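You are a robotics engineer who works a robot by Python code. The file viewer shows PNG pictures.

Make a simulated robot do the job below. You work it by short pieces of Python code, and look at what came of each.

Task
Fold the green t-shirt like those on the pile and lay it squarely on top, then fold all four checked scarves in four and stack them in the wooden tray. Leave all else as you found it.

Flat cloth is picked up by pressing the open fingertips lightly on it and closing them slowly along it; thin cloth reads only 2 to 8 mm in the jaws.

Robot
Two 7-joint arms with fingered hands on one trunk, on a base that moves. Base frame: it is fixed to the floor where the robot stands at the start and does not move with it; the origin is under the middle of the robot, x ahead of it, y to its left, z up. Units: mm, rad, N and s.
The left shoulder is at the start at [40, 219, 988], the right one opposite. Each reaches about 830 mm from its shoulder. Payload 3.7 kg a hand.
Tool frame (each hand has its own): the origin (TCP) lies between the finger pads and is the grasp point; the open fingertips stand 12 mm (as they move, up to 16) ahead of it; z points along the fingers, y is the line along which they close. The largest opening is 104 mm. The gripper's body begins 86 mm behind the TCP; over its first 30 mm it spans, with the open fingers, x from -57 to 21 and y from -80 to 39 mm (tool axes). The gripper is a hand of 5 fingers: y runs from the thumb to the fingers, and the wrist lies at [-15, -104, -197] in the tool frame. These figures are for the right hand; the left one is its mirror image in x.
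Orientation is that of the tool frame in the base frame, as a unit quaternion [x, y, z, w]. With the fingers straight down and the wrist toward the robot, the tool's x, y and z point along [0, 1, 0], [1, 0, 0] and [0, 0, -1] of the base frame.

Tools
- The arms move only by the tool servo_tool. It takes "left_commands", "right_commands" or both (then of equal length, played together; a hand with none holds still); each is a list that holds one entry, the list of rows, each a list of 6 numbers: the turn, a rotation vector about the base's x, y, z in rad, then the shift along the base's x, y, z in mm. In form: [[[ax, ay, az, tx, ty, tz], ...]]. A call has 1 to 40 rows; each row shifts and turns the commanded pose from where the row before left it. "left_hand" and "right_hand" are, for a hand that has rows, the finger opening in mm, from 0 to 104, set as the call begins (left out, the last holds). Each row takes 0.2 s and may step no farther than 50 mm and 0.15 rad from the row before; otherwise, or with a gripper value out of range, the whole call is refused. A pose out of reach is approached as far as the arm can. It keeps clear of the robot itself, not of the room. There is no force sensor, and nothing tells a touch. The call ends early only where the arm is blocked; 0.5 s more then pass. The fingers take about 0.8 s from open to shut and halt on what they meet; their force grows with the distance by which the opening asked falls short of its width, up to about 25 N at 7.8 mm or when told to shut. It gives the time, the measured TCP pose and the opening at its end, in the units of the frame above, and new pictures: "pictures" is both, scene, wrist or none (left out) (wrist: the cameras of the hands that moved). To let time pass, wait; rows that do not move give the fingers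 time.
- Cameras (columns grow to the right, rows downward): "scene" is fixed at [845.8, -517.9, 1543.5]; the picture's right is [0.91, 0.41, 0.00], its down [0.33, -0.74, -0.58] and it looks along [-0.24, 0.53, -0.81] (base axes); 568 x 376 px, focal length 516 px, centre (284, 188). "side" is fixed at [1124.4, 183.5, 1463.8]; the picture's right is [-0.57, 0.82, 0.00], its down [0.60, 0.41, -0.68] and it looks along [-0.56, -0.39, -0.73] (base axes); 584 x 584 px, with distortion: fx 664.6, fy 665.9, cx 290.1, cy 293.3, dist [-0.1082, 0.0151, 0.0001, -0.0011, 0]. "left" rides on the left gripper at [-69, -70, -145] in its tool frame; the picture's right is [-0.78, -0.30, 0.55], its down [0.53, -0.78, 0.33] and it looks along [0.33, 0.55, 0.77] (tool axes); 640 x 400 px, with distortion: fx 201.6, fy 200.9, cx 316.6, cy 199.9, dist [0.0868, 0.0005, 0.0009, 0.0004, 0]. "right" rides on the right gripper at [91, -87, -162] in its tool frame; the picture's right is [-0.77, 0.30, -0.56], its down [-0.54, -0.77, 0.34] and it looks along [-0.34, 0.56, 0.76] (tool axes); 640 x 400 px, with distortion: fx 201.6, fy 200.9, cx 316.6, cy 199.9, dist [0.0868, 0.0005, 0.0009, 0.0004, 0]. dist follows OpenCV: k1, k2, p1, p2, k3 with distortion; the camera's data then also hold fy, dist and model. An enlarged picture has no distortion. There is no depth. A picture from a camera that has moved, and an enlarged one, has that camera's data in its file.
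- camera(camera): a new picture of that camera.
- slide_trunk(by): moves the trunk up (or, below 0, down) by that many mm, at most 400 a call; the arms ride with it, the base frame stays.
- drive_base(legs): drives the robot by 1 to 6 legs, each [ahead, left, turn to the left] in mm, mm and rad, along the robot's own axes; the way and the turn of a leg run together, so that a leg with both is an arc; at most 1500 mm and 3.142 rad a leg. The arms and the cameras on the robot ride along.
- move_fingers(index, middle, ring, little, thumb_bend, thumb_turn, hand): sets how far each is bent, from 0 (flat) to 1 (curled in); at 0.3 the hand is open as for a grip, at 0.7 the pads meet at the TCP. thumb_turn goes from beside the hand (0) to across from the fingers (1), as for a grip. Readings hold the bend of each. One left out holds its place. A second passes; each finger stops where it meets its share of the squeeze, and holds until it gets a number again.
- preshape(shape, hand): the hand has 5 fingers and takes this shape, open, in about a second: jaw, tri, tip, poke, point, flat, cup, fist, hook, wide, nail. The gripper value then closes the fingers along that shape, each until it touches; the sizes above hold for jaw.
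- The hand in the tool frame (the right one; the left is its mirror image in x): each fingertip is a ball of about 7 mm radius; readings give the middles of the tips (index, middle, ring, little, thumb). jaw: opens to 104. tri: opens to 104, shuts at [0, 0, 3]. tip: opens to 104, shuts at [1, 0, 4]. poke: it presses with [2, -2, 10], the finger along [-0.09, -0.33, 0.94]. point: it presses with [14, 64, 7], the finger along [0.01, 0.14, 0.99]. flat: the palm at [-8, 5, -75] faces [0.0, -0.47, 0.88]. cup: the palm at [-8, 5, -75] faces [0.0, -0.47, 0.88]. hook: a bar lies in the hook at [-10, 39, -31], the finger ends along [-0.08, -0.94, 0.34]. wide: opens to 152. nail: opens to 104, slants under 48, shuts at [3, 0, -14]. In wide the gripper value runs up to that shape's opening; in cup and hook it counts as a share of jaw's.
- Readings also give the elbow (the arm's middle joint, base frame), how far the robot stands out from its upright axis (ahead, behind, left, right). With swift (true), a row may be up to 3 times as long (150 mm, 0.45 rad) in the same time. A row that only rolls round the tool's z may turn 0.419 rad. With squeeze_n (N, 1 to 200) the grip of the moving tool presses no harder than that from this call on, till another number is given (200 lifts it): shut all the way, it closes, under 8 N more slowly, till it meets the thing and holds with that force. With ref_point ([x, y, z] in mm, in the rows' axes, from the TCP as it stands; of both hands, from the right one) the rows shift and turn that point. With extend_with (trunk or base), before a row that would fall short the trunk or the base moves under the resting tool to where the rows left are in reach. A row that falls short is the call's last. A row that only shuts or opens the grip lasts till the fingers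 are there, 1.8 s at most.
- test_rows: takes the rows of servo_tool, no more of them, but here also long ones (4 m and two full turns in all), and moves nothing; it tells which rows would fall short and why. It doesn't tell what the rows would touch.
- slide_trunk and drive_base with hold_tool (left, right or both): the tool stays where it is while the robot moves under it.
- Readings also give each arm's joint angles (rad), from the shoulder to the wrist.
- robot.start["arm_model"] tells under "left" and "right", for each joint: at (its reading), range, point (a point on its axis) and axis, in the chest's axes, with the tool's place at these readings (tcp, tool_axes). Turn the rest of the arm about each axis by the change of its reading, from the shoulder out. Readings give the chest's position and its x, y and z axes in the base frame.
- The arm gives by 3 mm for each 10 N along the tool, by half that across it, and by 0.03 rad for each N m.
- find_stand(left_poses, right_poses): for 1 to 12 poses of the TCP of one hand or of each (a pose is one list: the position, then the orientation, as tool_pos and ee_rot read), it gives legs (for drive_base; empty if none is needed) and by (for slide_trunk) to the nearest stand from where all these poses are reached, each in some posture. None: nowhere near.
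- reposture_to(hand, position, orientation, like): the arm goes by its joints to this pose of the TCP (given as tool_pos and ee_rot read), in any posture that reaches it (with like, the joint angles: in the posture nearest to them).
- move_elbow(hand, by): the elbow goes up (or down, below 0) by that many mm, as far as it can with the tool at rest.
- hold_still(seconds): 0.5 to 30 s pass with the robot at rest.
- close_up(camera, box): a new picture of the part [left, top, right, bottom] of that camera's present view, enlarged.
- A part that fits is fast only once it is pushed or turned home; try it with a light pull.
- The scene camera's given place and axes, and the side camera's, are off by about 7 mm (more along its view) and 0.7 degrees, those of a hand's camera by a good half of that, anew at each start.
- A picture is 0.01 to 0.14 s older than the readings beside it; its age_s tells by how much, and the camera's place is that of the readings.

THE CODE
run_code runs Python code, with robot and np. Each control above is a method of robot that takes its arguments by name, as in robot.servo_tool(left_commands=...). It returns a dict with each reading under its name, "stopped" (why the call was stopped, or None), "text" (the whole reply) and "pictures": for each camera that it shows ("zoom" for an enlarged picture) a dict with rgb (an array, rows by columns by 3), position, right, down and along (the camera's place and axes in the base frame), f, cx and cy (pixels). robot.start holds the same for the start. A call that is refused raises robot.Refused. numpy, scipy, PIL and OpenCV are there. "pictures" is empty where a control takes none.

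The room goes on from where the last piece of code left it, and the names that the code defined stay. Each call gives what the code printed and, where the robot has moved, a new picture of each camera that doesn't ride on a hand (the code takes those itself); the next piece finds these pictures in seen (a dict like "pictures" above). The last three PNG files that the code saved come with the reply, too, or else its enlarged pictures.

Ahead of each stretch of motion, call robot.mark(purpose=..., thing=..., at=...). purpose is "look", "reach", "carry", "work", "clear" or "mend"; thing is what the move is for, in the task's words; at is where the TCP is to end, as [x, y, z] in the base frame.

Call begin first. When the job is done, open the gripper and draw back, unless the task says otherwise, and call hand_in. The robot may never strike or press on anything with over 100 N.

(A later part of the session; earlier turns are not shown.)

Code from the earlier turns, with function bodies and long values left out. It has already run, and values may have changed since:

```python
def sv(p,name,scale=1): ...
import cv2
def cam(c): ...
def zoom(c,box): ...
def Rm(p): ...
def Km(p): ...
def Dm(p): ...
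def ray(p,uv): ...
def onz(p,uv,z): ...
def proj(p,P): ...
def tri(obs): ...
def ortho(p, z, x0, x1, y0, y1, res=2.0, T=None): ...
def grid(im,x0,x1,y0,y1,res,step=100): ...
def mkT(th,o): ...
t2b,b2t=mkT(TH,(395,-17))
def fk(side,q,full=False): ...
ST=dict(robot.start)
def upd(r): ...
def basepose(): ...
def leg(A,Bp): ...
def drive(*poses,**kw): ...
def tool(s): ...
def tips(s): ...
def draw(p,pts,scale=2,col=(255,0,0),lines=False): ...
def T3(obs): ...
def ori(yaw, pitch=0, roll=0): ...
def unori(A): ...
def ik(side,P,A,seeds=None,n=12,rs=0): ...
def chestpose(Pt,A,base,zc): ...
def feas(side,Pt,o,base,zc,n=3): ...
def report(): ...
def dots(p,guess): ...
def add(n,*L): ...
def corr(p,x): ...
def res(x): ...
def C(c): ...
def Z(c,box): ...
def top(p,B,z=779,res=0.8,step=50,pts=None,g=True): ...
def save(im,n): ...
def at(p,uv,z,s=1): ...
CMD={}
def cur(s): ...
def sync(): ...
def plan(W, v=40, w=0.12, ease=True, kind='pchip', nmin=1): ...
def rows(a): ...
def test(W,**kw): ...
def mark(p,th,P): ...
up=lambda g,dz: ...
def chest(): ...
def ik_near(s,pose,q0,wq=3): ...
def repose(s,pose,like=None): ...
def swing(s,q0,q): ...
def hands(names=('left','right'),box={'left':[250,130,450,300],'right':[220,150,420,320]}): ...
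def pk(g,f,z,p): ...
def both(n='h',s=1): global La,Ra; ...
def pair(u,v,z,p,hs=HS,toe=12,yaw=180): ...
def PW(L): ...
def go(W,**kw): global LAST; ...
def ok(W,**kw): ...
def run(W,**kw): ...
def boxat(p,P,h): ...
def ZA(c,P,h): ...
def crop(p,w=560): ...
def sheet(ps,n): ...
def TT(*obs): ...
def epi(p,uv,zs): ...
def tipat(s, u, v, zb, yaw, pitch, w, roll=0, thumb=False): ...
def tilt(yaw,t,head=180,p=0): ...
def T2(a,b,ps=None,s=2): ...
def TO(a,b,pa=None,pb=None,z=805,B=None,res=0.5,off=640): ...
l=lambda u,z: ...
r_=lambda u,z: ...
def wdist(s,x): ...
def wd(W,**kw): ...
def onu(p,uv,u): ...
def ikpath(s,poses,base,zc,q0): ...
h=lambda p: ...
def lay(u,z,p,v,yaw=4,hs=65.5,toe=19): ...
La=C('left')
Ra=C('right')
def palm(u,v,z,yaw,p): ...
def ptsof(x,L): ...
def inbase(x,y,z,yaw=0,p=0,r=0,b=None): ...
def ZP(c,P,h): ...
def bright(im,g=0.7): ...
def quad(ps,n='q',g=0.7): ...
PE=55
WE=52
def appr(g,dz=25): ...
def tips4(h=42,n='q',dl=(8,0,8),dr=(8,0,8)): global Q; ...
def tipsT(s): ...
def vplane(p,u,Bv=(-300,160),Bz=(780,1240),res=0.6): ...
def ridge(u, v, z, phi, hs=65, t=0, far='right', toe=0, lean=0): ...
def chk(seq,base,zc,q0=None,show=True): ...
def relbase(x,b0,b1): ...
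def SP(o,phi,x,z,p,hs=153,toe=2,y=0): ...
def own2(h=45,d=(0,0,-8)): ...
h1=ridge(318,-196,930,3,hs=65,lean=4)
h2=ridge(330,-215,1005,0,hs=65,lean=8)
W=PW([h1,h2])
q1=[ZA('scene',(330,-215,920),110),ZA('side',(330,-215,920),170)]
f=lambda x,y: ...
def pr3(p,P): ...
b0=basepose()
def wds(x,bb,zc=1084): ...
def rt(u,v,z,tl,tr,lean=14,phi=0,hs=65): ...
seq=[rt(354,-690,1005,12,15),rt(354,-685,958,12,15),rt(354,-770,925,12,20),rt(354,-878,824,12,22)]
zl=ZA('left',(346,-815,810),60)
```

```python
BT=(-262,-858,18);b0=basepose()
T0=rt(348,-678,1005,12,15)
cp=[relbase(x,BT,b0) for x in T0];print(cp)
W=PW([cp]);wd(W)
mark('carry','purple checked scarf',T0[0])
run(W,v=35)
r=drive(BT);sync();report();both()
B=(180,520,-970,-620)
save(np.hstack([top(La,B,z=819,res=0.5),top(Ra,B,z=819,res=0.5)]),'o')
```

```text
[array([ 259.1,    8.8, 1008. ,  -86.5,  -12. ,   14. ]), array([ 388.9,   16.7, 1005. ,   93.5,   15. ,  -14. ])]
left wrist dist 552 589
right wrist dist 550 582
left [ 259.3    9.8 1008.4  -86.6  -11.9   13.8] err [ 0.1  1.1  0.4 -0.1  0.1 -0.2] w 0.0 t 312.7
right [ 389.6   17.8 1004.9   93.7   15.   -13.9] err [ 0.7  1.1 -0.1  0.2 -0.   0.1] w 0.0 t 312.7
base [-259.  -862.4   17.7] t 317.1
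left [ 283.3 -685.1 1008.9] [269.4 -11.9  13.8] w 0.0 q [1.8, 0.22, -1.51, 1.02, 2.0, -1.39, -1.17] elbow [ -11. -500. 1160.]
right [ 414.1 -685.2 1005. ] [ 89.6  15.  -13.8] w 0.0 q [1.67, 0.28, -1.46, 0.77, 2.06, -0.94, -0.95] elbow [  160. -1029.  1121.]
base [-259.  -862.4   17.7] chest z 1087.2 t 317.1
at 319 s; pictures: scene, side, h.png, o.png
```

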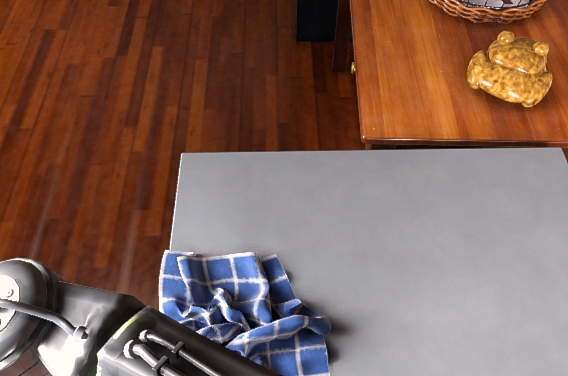

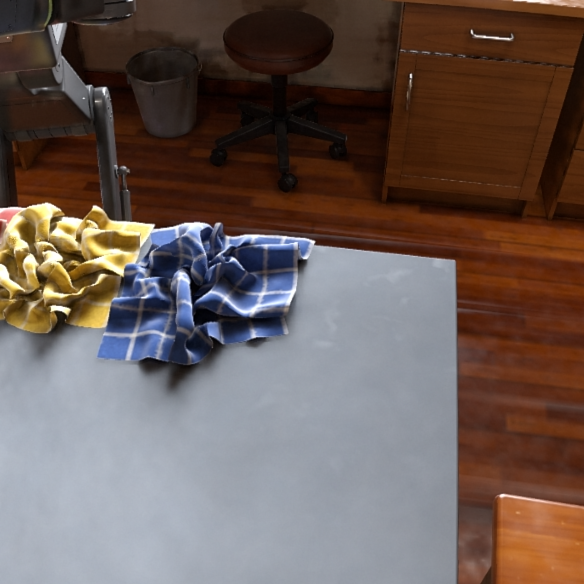

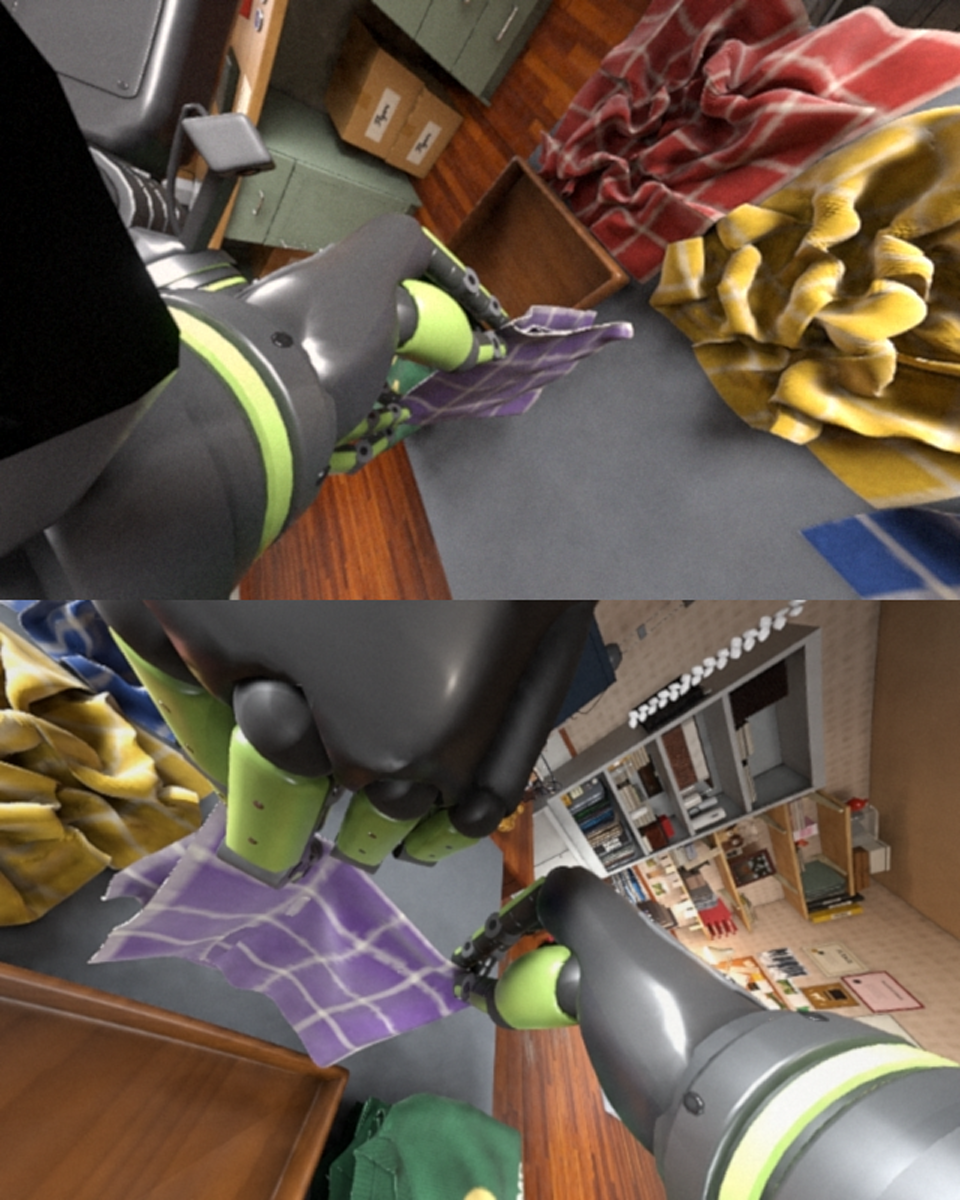

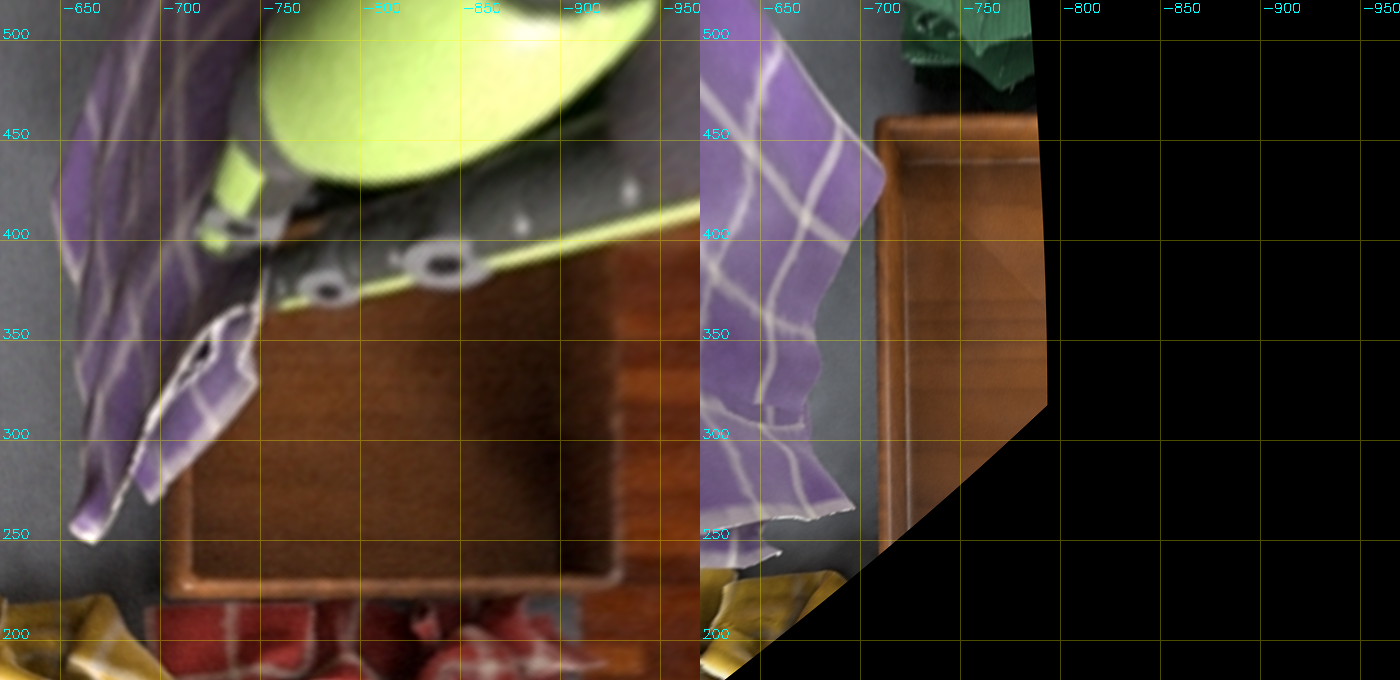

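```python
print(TT((La,f(632,337)),(Ra,f(103,300))),TT((La,f(592,311)),(Ra,f(90,362))))
print(epi(Ra,f(320,465),[820,830,840,850]))
```

```text
(array([ 250. , -657.2,  820.4]), [6.4, 6.4]) (array([ 268.5, -697.6,  824.6]), [1.7, 1.7])
[[431.0, -712.0, 820.0], [426.0, -714.0, 830.0], [421.0, -717.0, 840.0], [417.0, -720.0, 850.0]]
at 319 s; pictures: none, as the robot has not moved
```

```python
U=353
seq=[rt(U,-666,988,14,21),rt(U,-668,962,14,21),rt(U,-722,950,14,20),rt(U,-792,908,13,19),rt(U,-848,862,12,18),rt(U,-881,832,12,18)]
W=PW(seq);wd(W,v=22)
mark('carry','purple checked scarf',seq[-1][0])
run(W,v=22)
both()
save(np.hstack([top(La,B,z=790,res=0.5),top(Ra,B,z=790,res=0.5)]),'o')
```

```text
left wrist dist 547 571
right wrist dist 545 584
left [ 288.  -881.5  834.7  -90.   -12.    14.2] err [-0.  -0.5 -0.3  0.   0.   0.2] w 0.0 t 323.3
right [ 417.8 -881.1  831.4   90.1   18.2  -13.9] err [-0.2 -0.1 -0.6  0.1  0.2  0.1] w 0.0 t 323.3
at 323 s; pictures: scene, side, h.png, o.png
```

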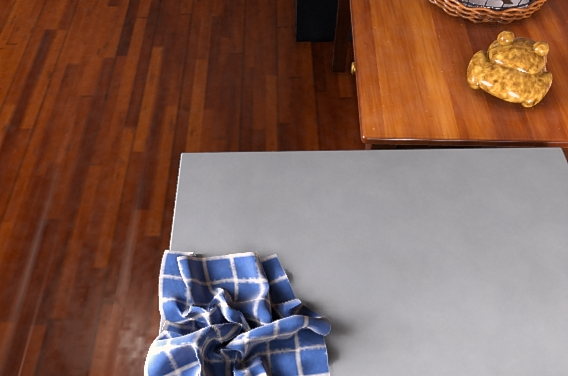

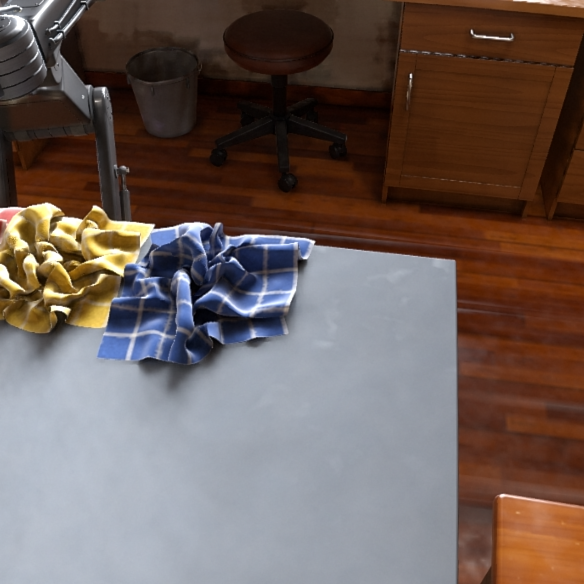

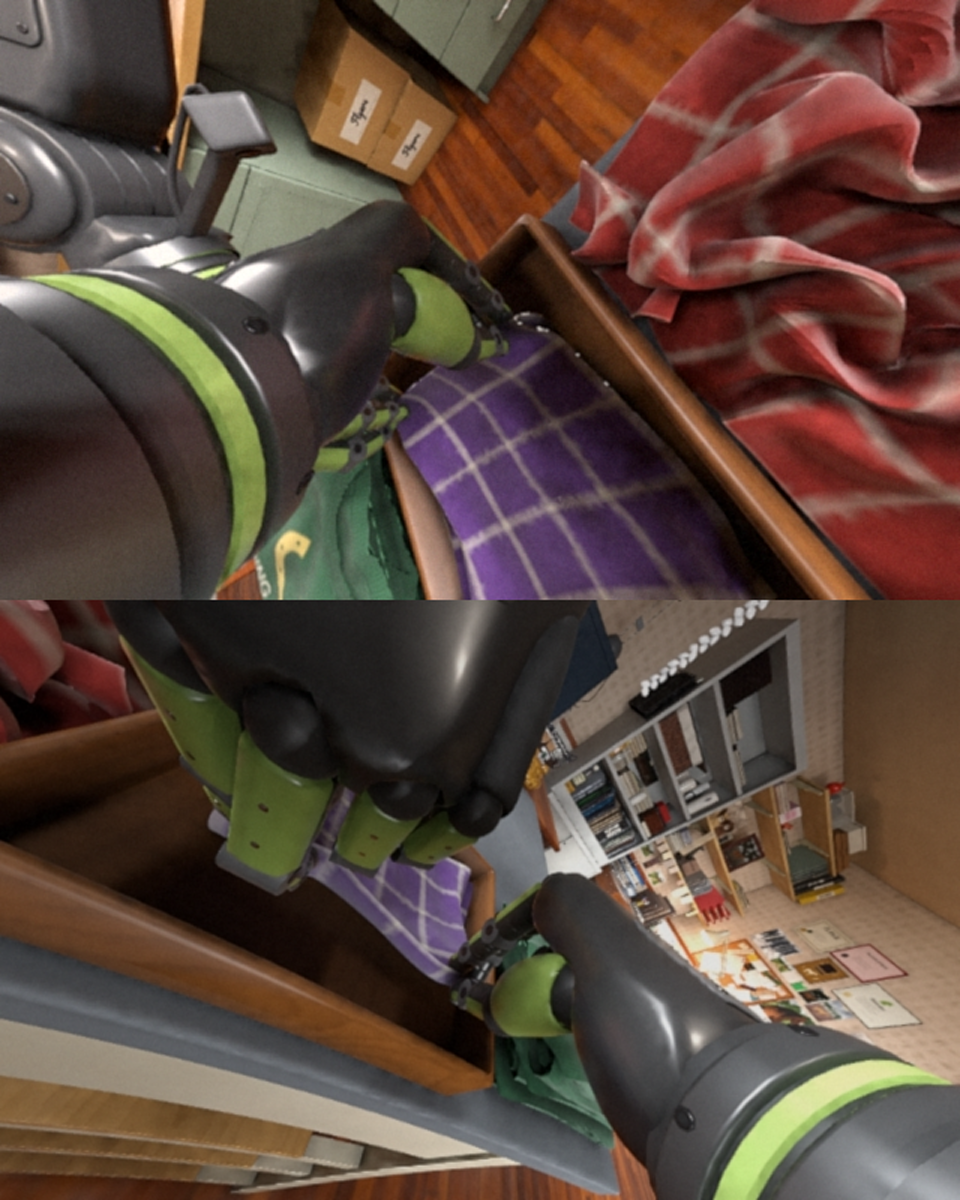

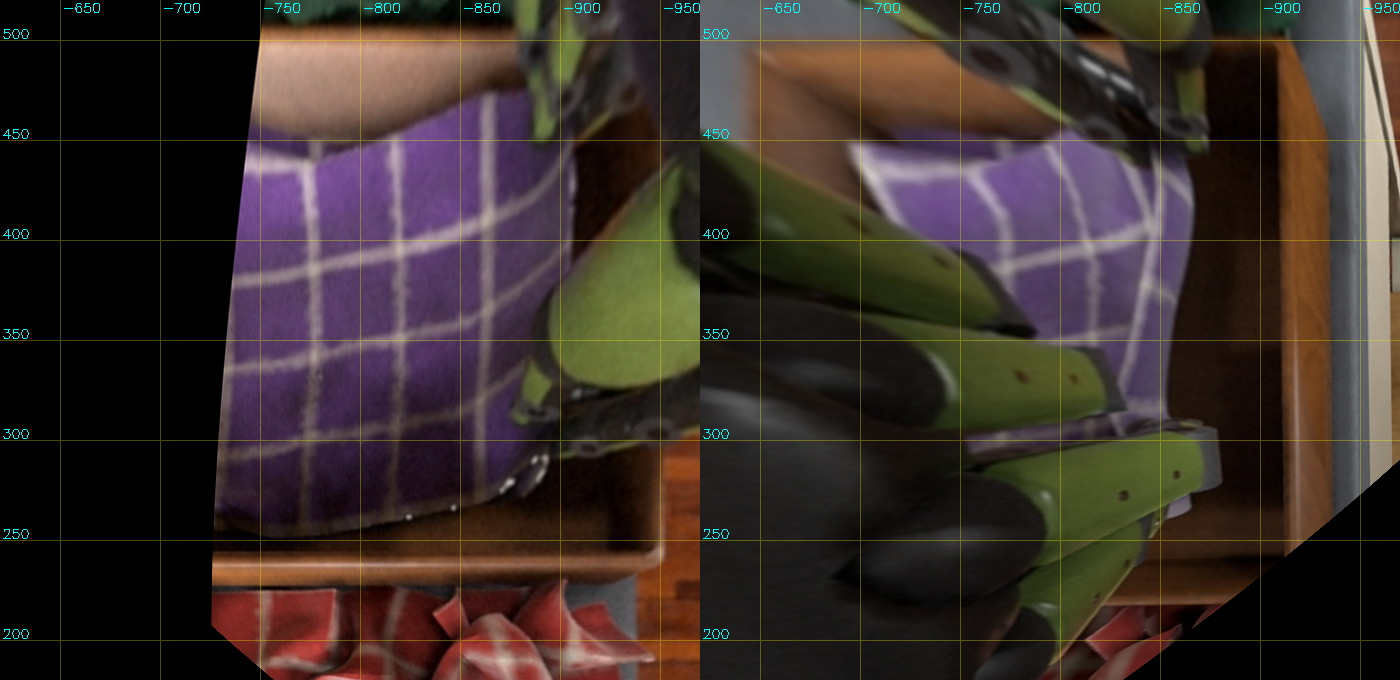

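```python
l0,r0=CMD['left'].copy(),CMD['right'].copy()
mark('clear','purple checked scarf',l0+[-40,60,150,0,0,0])
run({'left':[l0+[0,-5,5,0,0,0]],'right':[r0+[0,-5,6,0,0,0]]},grip=28,hold=2,v=8,ease=False)
l1=np.array([235,-760,975,-45,0,6]);r1=np.array([330,-930,975,55,8,-5])
run({'left':[l0+[-2,-6,45,0,0,0],l1],'right':[r0+[-2,-8,45,0,0,0],r1]},v=36,w=0.14)
both();B=(200,490,-960,-670)
save(np.hstack([bright(top(La,B,z=795,res=0.45)),bright(top(Ra,B,z=795,res=0.45))]),'o')
```

```text
left [ 287.9 -885.8  839.9  -90.   -12.    14.2] err [-0.1  0.2 -0.1  0.   0.   0.2] w 27.3 t 324.4
right [ 417.9 -886.2  837.5   90.1   18.2  -13.9] err [-0.1 -0.2 -0.5  0.1  0.2  0.1] w 29.2 t 324.4
left [ 234.6 -760.1  974.6  -45.2   -0.1    6. ] err [-0.4 -0.1 -0.4 -0.2 -0.1 -0. ] w 27.5 t 326.7
right [ 330.4 -930.4  974.3   54.6    8.1   -5. ] err [ 0.4 -0.4 -0.7 -0.4  0.1 -0. ] w 29.6 t 326.7
at 327 s; pictures: scene, side, h.png, o.png
```

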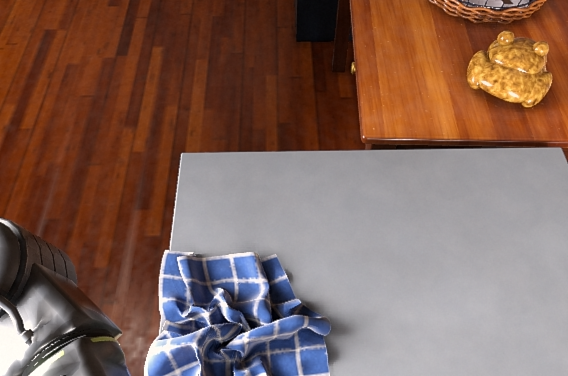

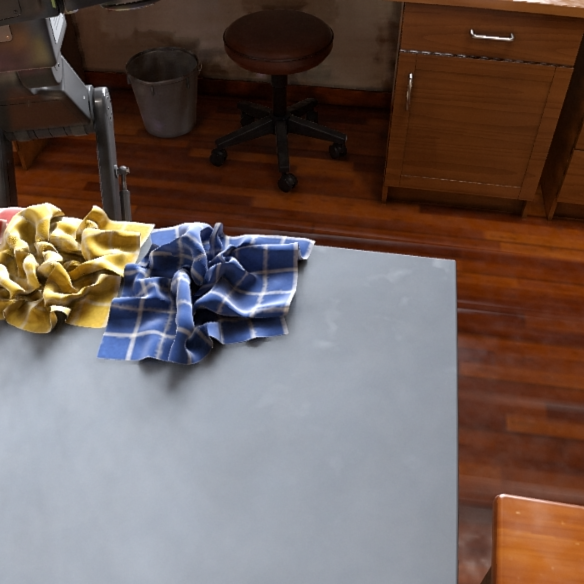

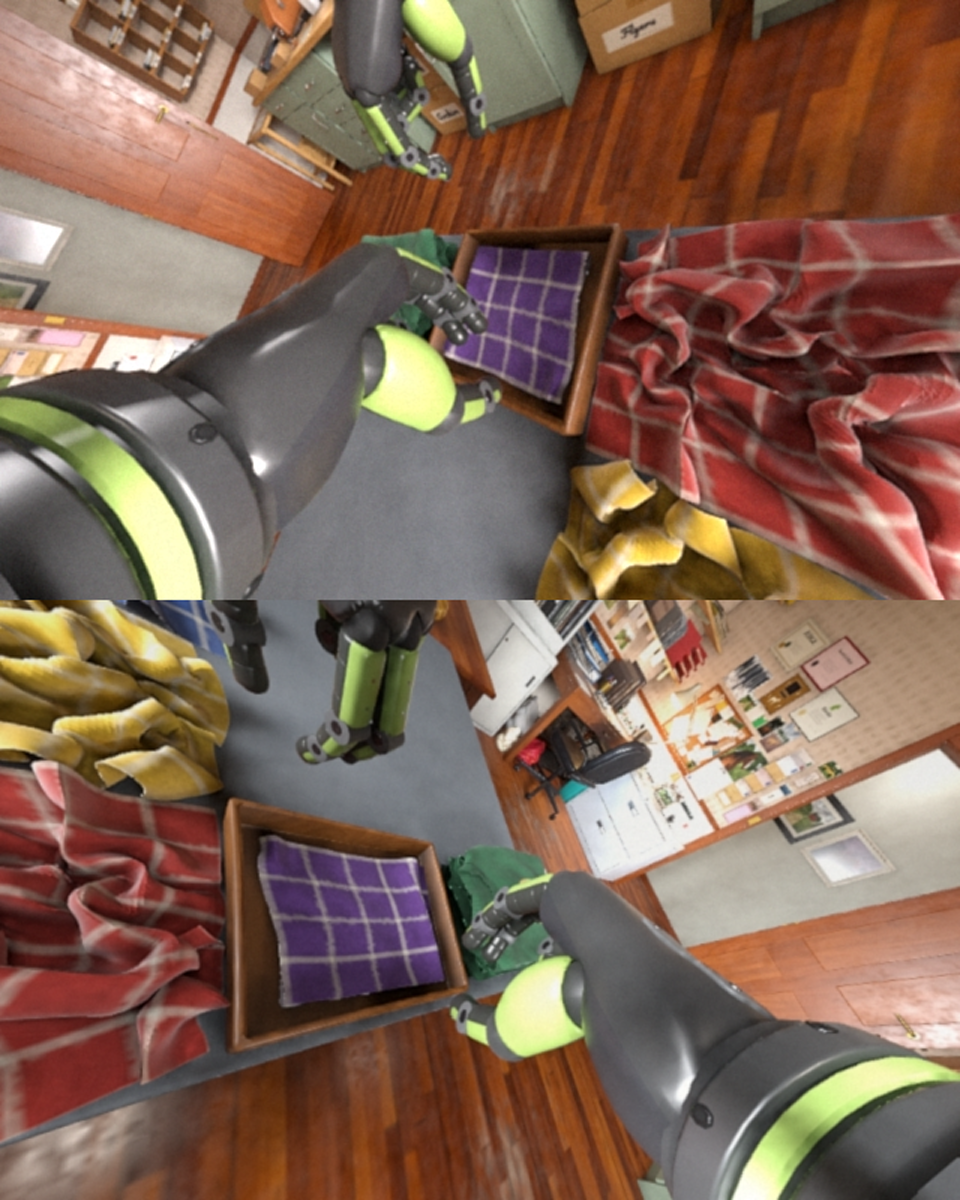

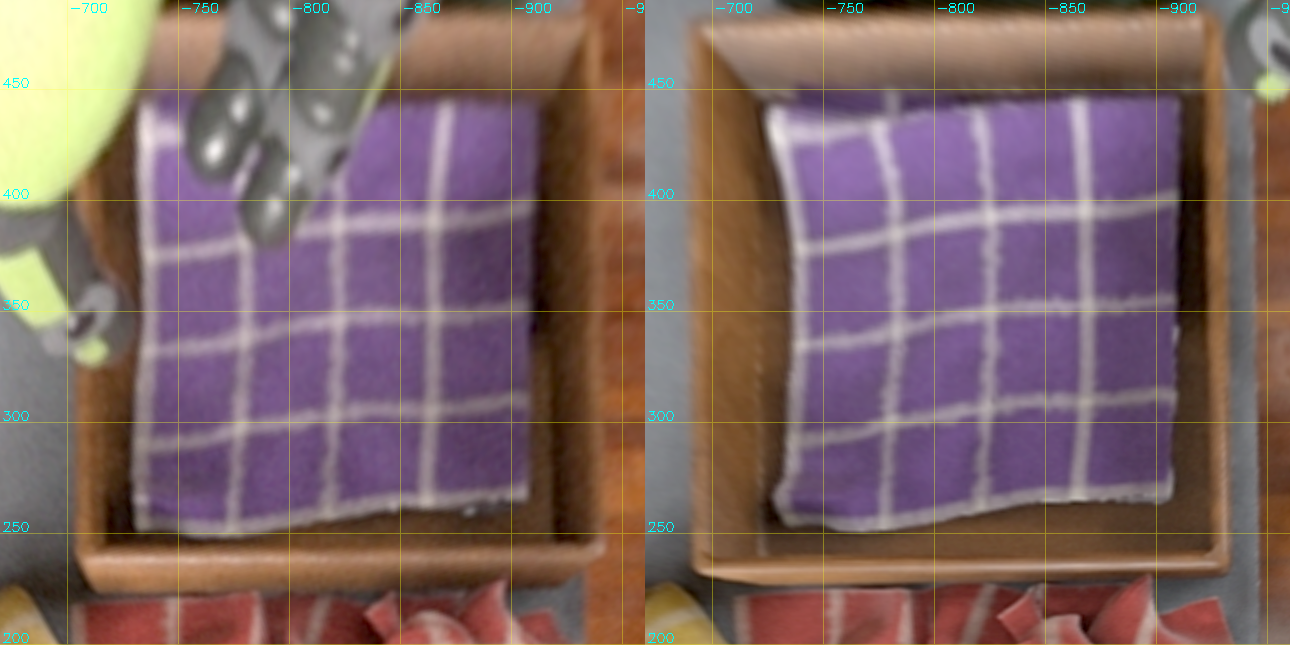

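```python
za=ZA('left',(350,-820,795),58);zb=ZA('right',(350,-820,795),72);sheet([za,zb],'a')
Bo=(200,490,-960,-670)
for a_,b_ in[((140,103),(768,108)),((535,104),(1180,99)),((527,496),(1171,496)),((135,528),(786,524)),((338,318),(990,312))]:
    print(TO(a_,b_,z=795,B=Bo,res=0.45,off=645))
save(bright(top(La,(-40,260,-970,-640),z=785,res=0.4)),'o')
```

```text
a offsets [  0 640]
(array([ 430.9, -734.5,  808. ]), [0.4, 0.4])
(array([ 444.9, -911.1,  794.3]), [0.8, 0.8])
(array([ 266.5, -906.9,  795.7]), [0.1, 0.1])
(array([ 255.1, -729.9,  789.3]), [0.3, 0.3])
(array([ 352.4, -823. ,  788.2]), [0.5, 0.5])
at 327 s; pictures: a.png, o.png
```

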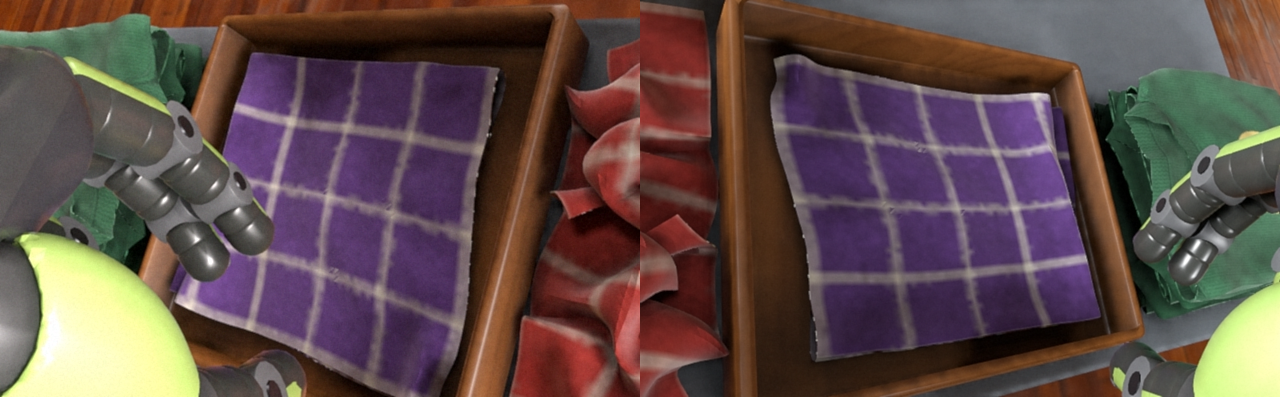

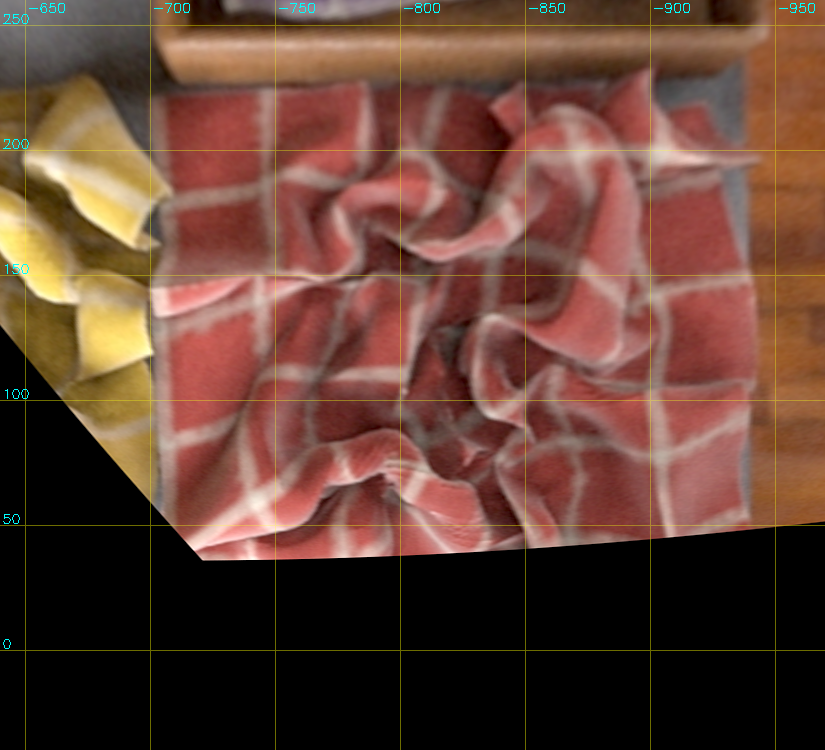

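```python
B2=(-452,-325,8);b0=basepose()
rd=[relbase(x,B2,b0) for x in(np.array([25,-220,985,-8,5,0.]),np.array([25,-470,985,8,5,0.]))];print(rd)
mark('reach','blue checked scarf',(25,-220,985))
run(PW([rd]),grip=WE,v=42,w=0.14)
r=drive(B2);sync();report();both()
B=(-50,130,-520,-190)
zl=ZA('left',(30,-350,785),85);zr=ZA('right',(30,-350,785),95)
save(np.vstack([bright(top(zl,B,z=781,res=0.3)),bright(top(zr,B,z=781,res=0.3))]),'o')
Q=[ZA('left',(15,-240,785),30),ZA('right',(15,-240,785),30),ZA('left',(15,-460,785),30),ZA('right',(15,-460,785),30)]
quad(Q)
```

```text
[array([ 193.6, -678.9,  985. ,    1.7,    5. ,    0. ]), array([ 235.5, -925.3,  985. ,   17.7,    5. ,    0. ])]
left [ 193.5 -679.3  985.1    1.5    5.    -0. ] err [-0.1 -0.5  0.1 -0.2 -0.  -0. ] w 51.2 t 328.6
right [ 235.  -926.1  984.8   17.6    5.4   -0. ] err [-0.6 -0.8 -0.2 -0.1  0.4 -0. ] w 51.4 t 328.6
base [-449.5 -313.6    7.5] t 332.3
left [  27.2 -219.3  985.4] [-8.4  5.   0. ] w 51.2 q [2.0, 0.55, -1.78, 1.98, 1.22, -1.17, 1.28] elbow [-205.   84. 1202.]
right [  25.5 -469.2  985. ] [ 7.8  5.3 -0.1] w 51.4 q [1.89, 1.07, -1.6, 2.25, 1.16, -1.39, 1.22] elbow [-186. -777. 1139.]
base [-449.5 -313.6    7.5] chest z 1086.3 t 332.3
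at 332 s; pictures: scene, side, h.png, o.png, q.png
```

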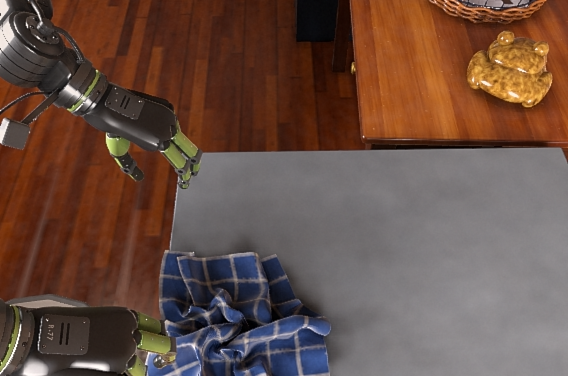

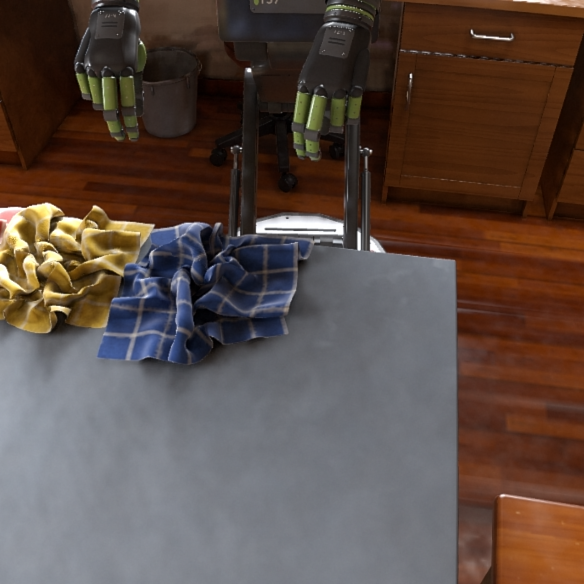

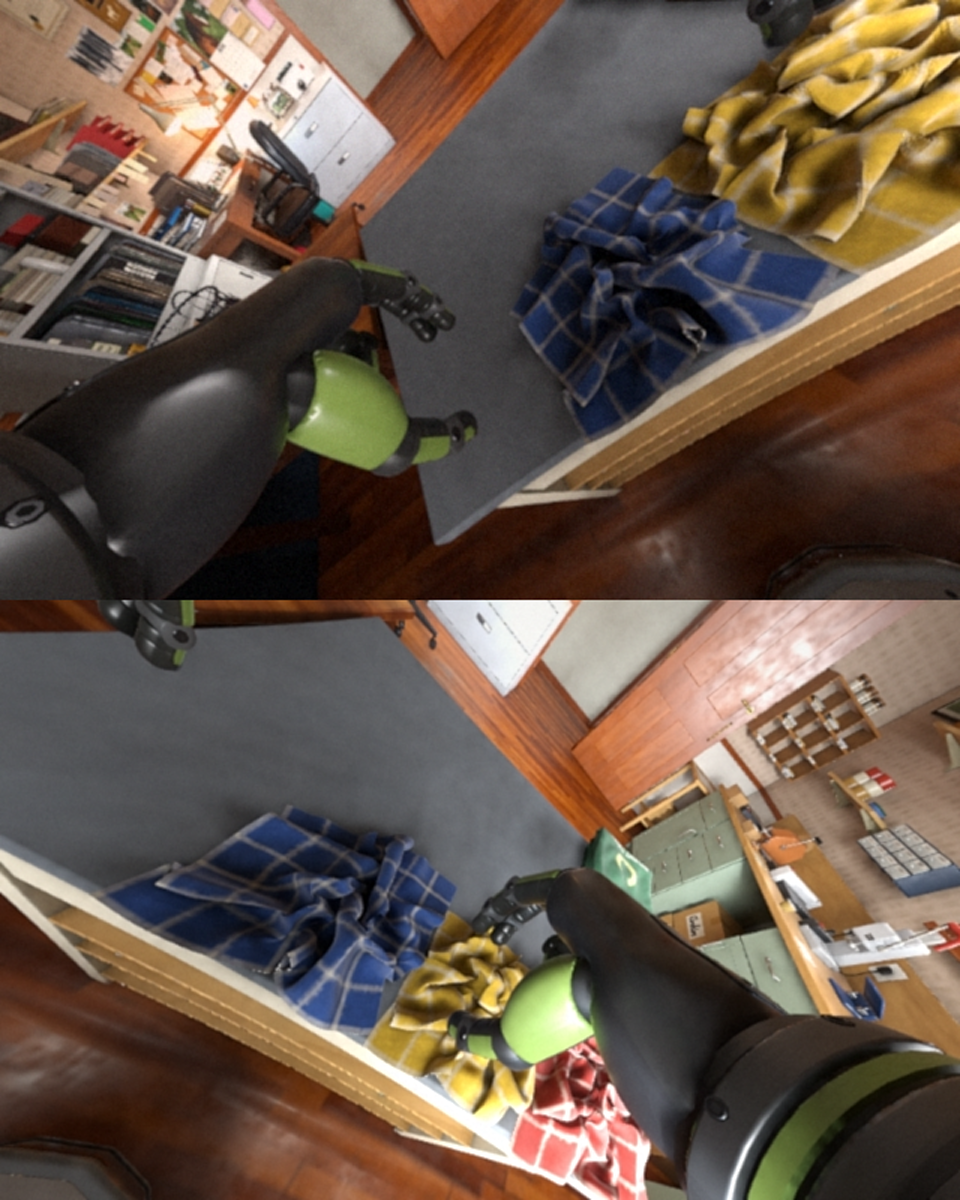

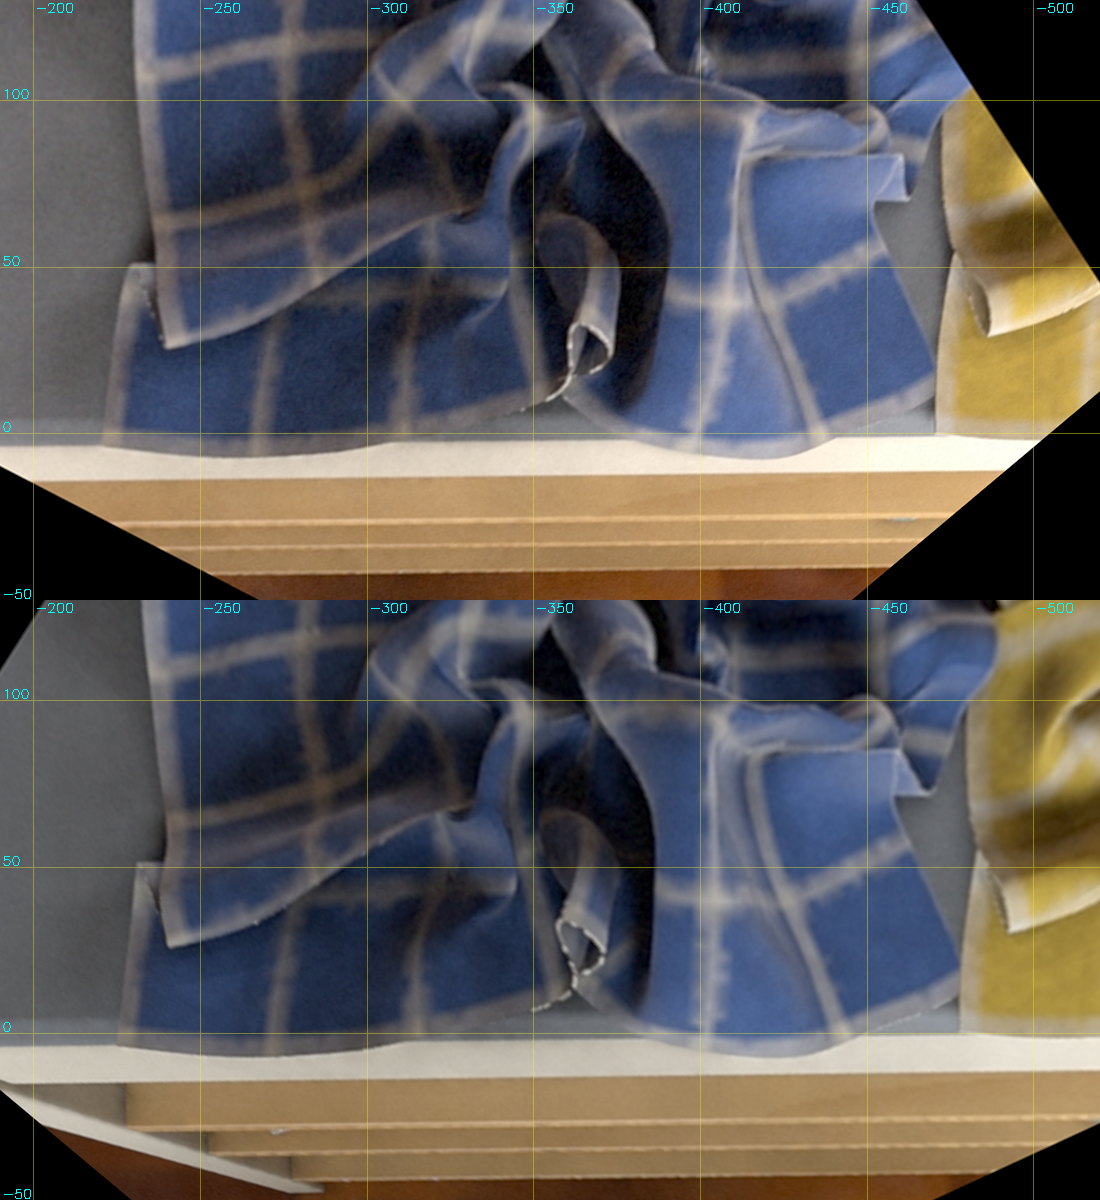

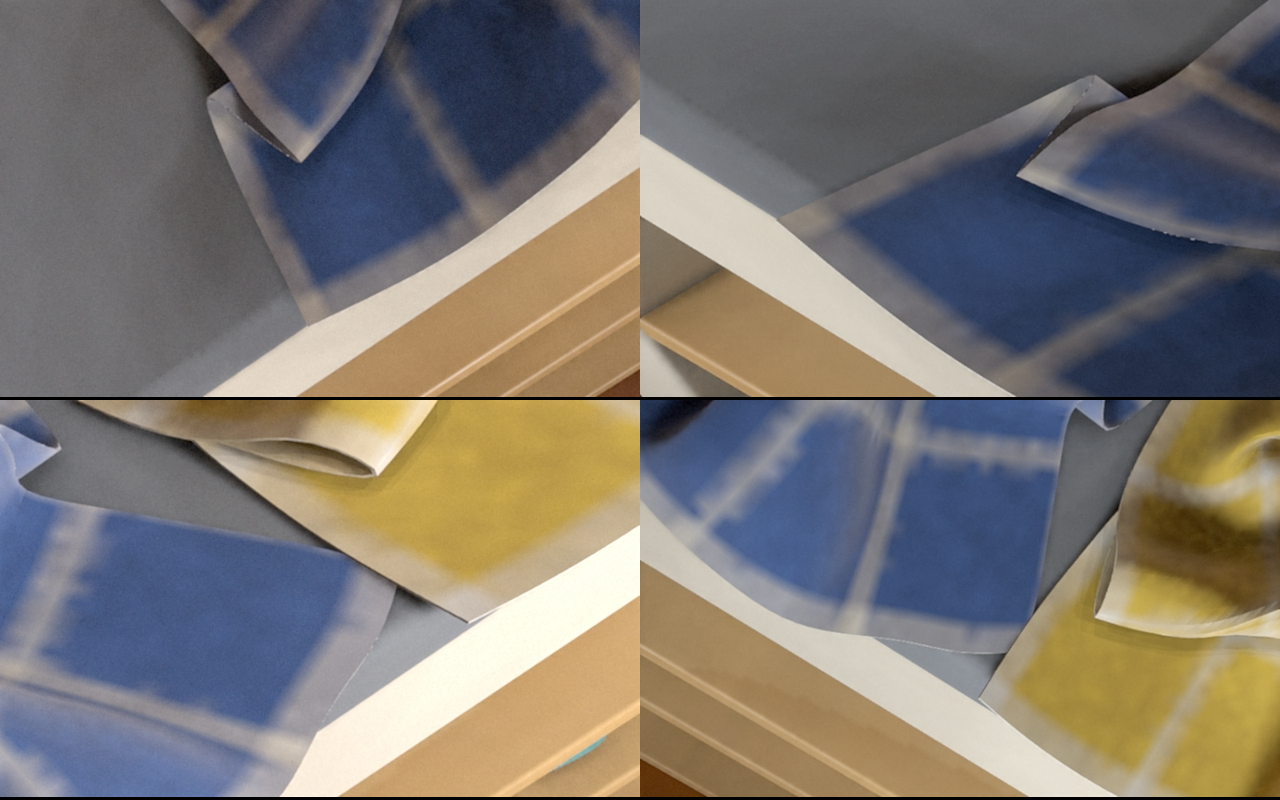

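```python
def appr(g,dz=25): return [g+[16,0,135,0,-36,0],g+[3,0,72,0,-15,0],up(g,dz)]
gl=tipat('left',14,-243,776.5,-8,PE,WE);gr=tipat('right',23,-452,776.5,15,PE,WE)
dl=gl+[-18,0,0,0,0,0];dr=gr+[-28,0,0,0,0,0]
W={'left':appr(gl)+[gl,dl],'right':appr(gr)+[gr,dr]};wd(W)
if ok(W):
    mark('reach','blue checked scarf',dl)
    run({'left':appr(gl,18),'right':appr(gr,18)},grip=WE)
    run({'left':[gl,dl],'right':[gr,dr]},v=9,ease=False)
    tips4()
```

```text
left wrist dist 294 376
right wrist dist 239 341
left [  -7.6 -242.   780.    -7.7   54.9   -0.2] err [ 1.1  0.3  0.1  0.3 -0.1 -0.2] w 51.4 t 335.2
right [   0.1 -455.6  776.5   15.3   54.7   -0.1] err [-0.5 -0.2 -0.4  0.3 -0.3 -0.1] w 51.7 t 335.2
left [ -26.5 -242.5  762.2   -7.7   55.1   -0.2] err [ 0.1 -0.2  0.3  0.3  0.1 -0.2] w 52.5 t 337.1
right [ -28.2 -455.3  758.7   14.9   55.     0.4] err [-0.8  0.1 -0.2 -0.1 -0.   0.4] w 51.9 t 337.1
at 337 s; pictures: scene, side, q.png
```

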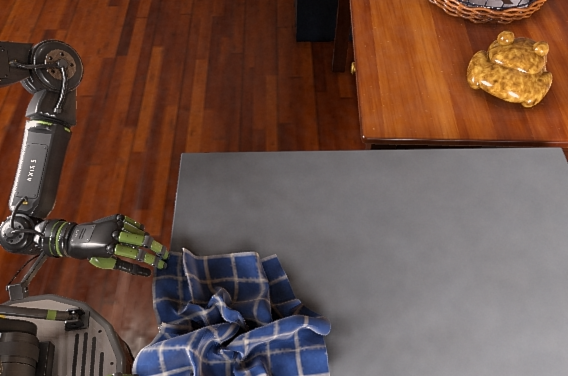

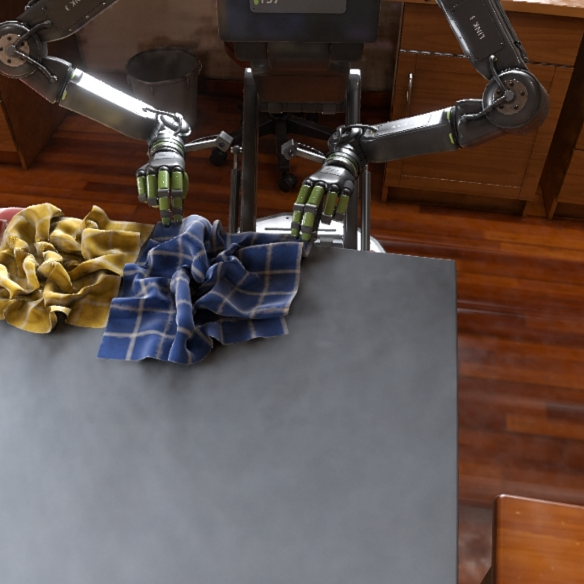

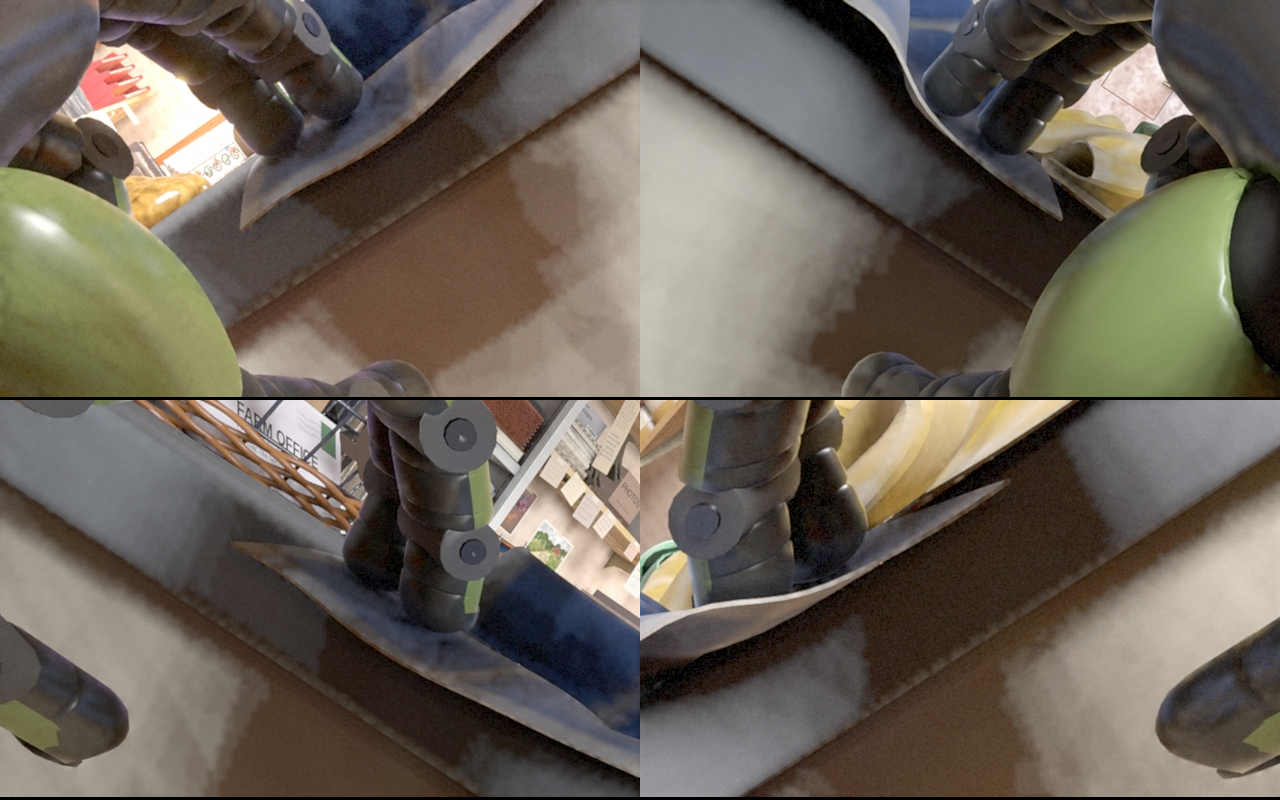

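```python
fl=np.array([-9,-243,794,-8,PE,0]);fr=np.array([-7.5,-453,792.5,15,PE,0])
mark('reach','blue checked scarf',fl)
run({'left':[fl],'right':[fr]},grip=0,sq=7,hold=4,v=18,ease=False)
tips4(h=36,dl=(0,0,0),dr=(0,0,0))
Ls=[(35,-225,850,-8,45,0),(85,-178,960,-6,30,0),(85,-140,1075,-3,22,0),(55,-127,1160,-2,20,0)]
Rs=[(35,-445,850,12,45,0),(85,-432,960,7,30,0),(85,-425,1075,3,20,0),(55,-425,1158,2,18,0)]
W={'left':Ls,'right':Rs};wd(W);print(ok(W))
```

```text
left [  -8.8 -242.8  793.5   -7.7   54.8   -0.3] err [ 0.2  0.2 -0.5  0.3 -0.2 -0.3] w 0.0 t 339.1
right [  -7.5 -453.3  792.    14.7   55.     0.3] err [-0.  -0.3 -0.5 -0.3 -0.   0.3] w 5.0 t 339.1
left wrist dist 324 398
right wrist dist 269 368
True
at 340 s; pictures: scene, side, q.png
```

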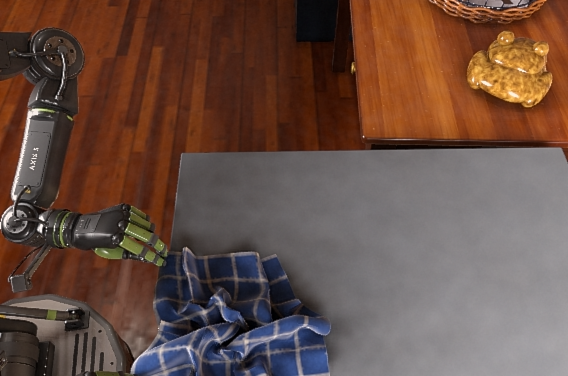

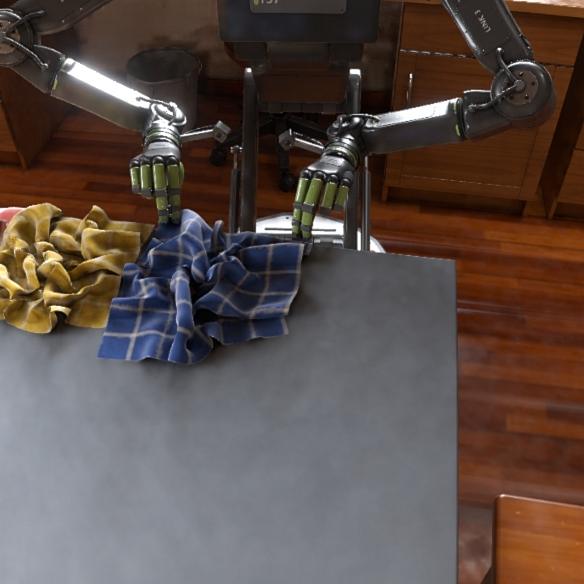

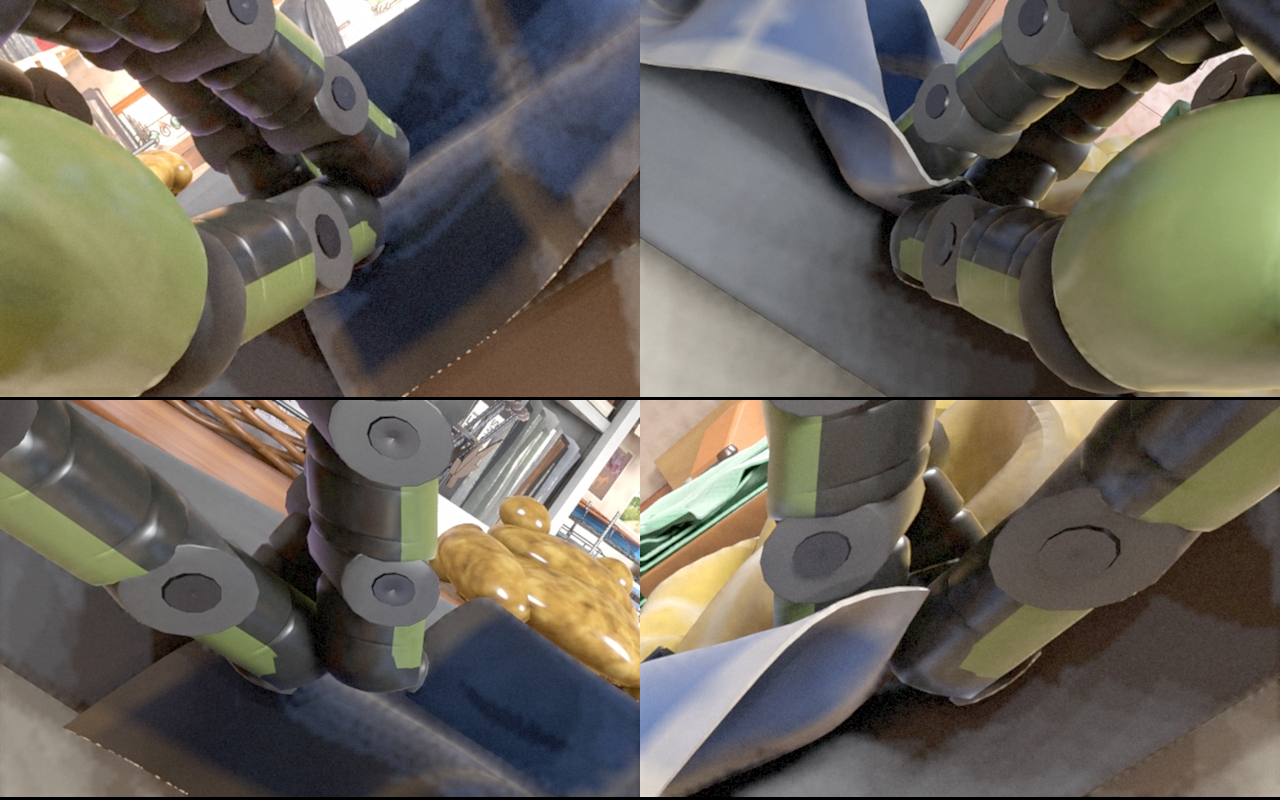

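```python
tips4(h=50,dl=(0,0,-15),dr=(0,0,-5));print(ST['right_fingertips'],ST['right_grip_width'])
```

```text
[[9.2, 7.7, 3.6], [-8.6, 5.3, 4.3], [-25.2, -7.1, -56.1], [-36.8, -8.1, -61.8], [-0.1, -12.8, 3.2]] 5.0
at 340 s; pictures: q.png
```

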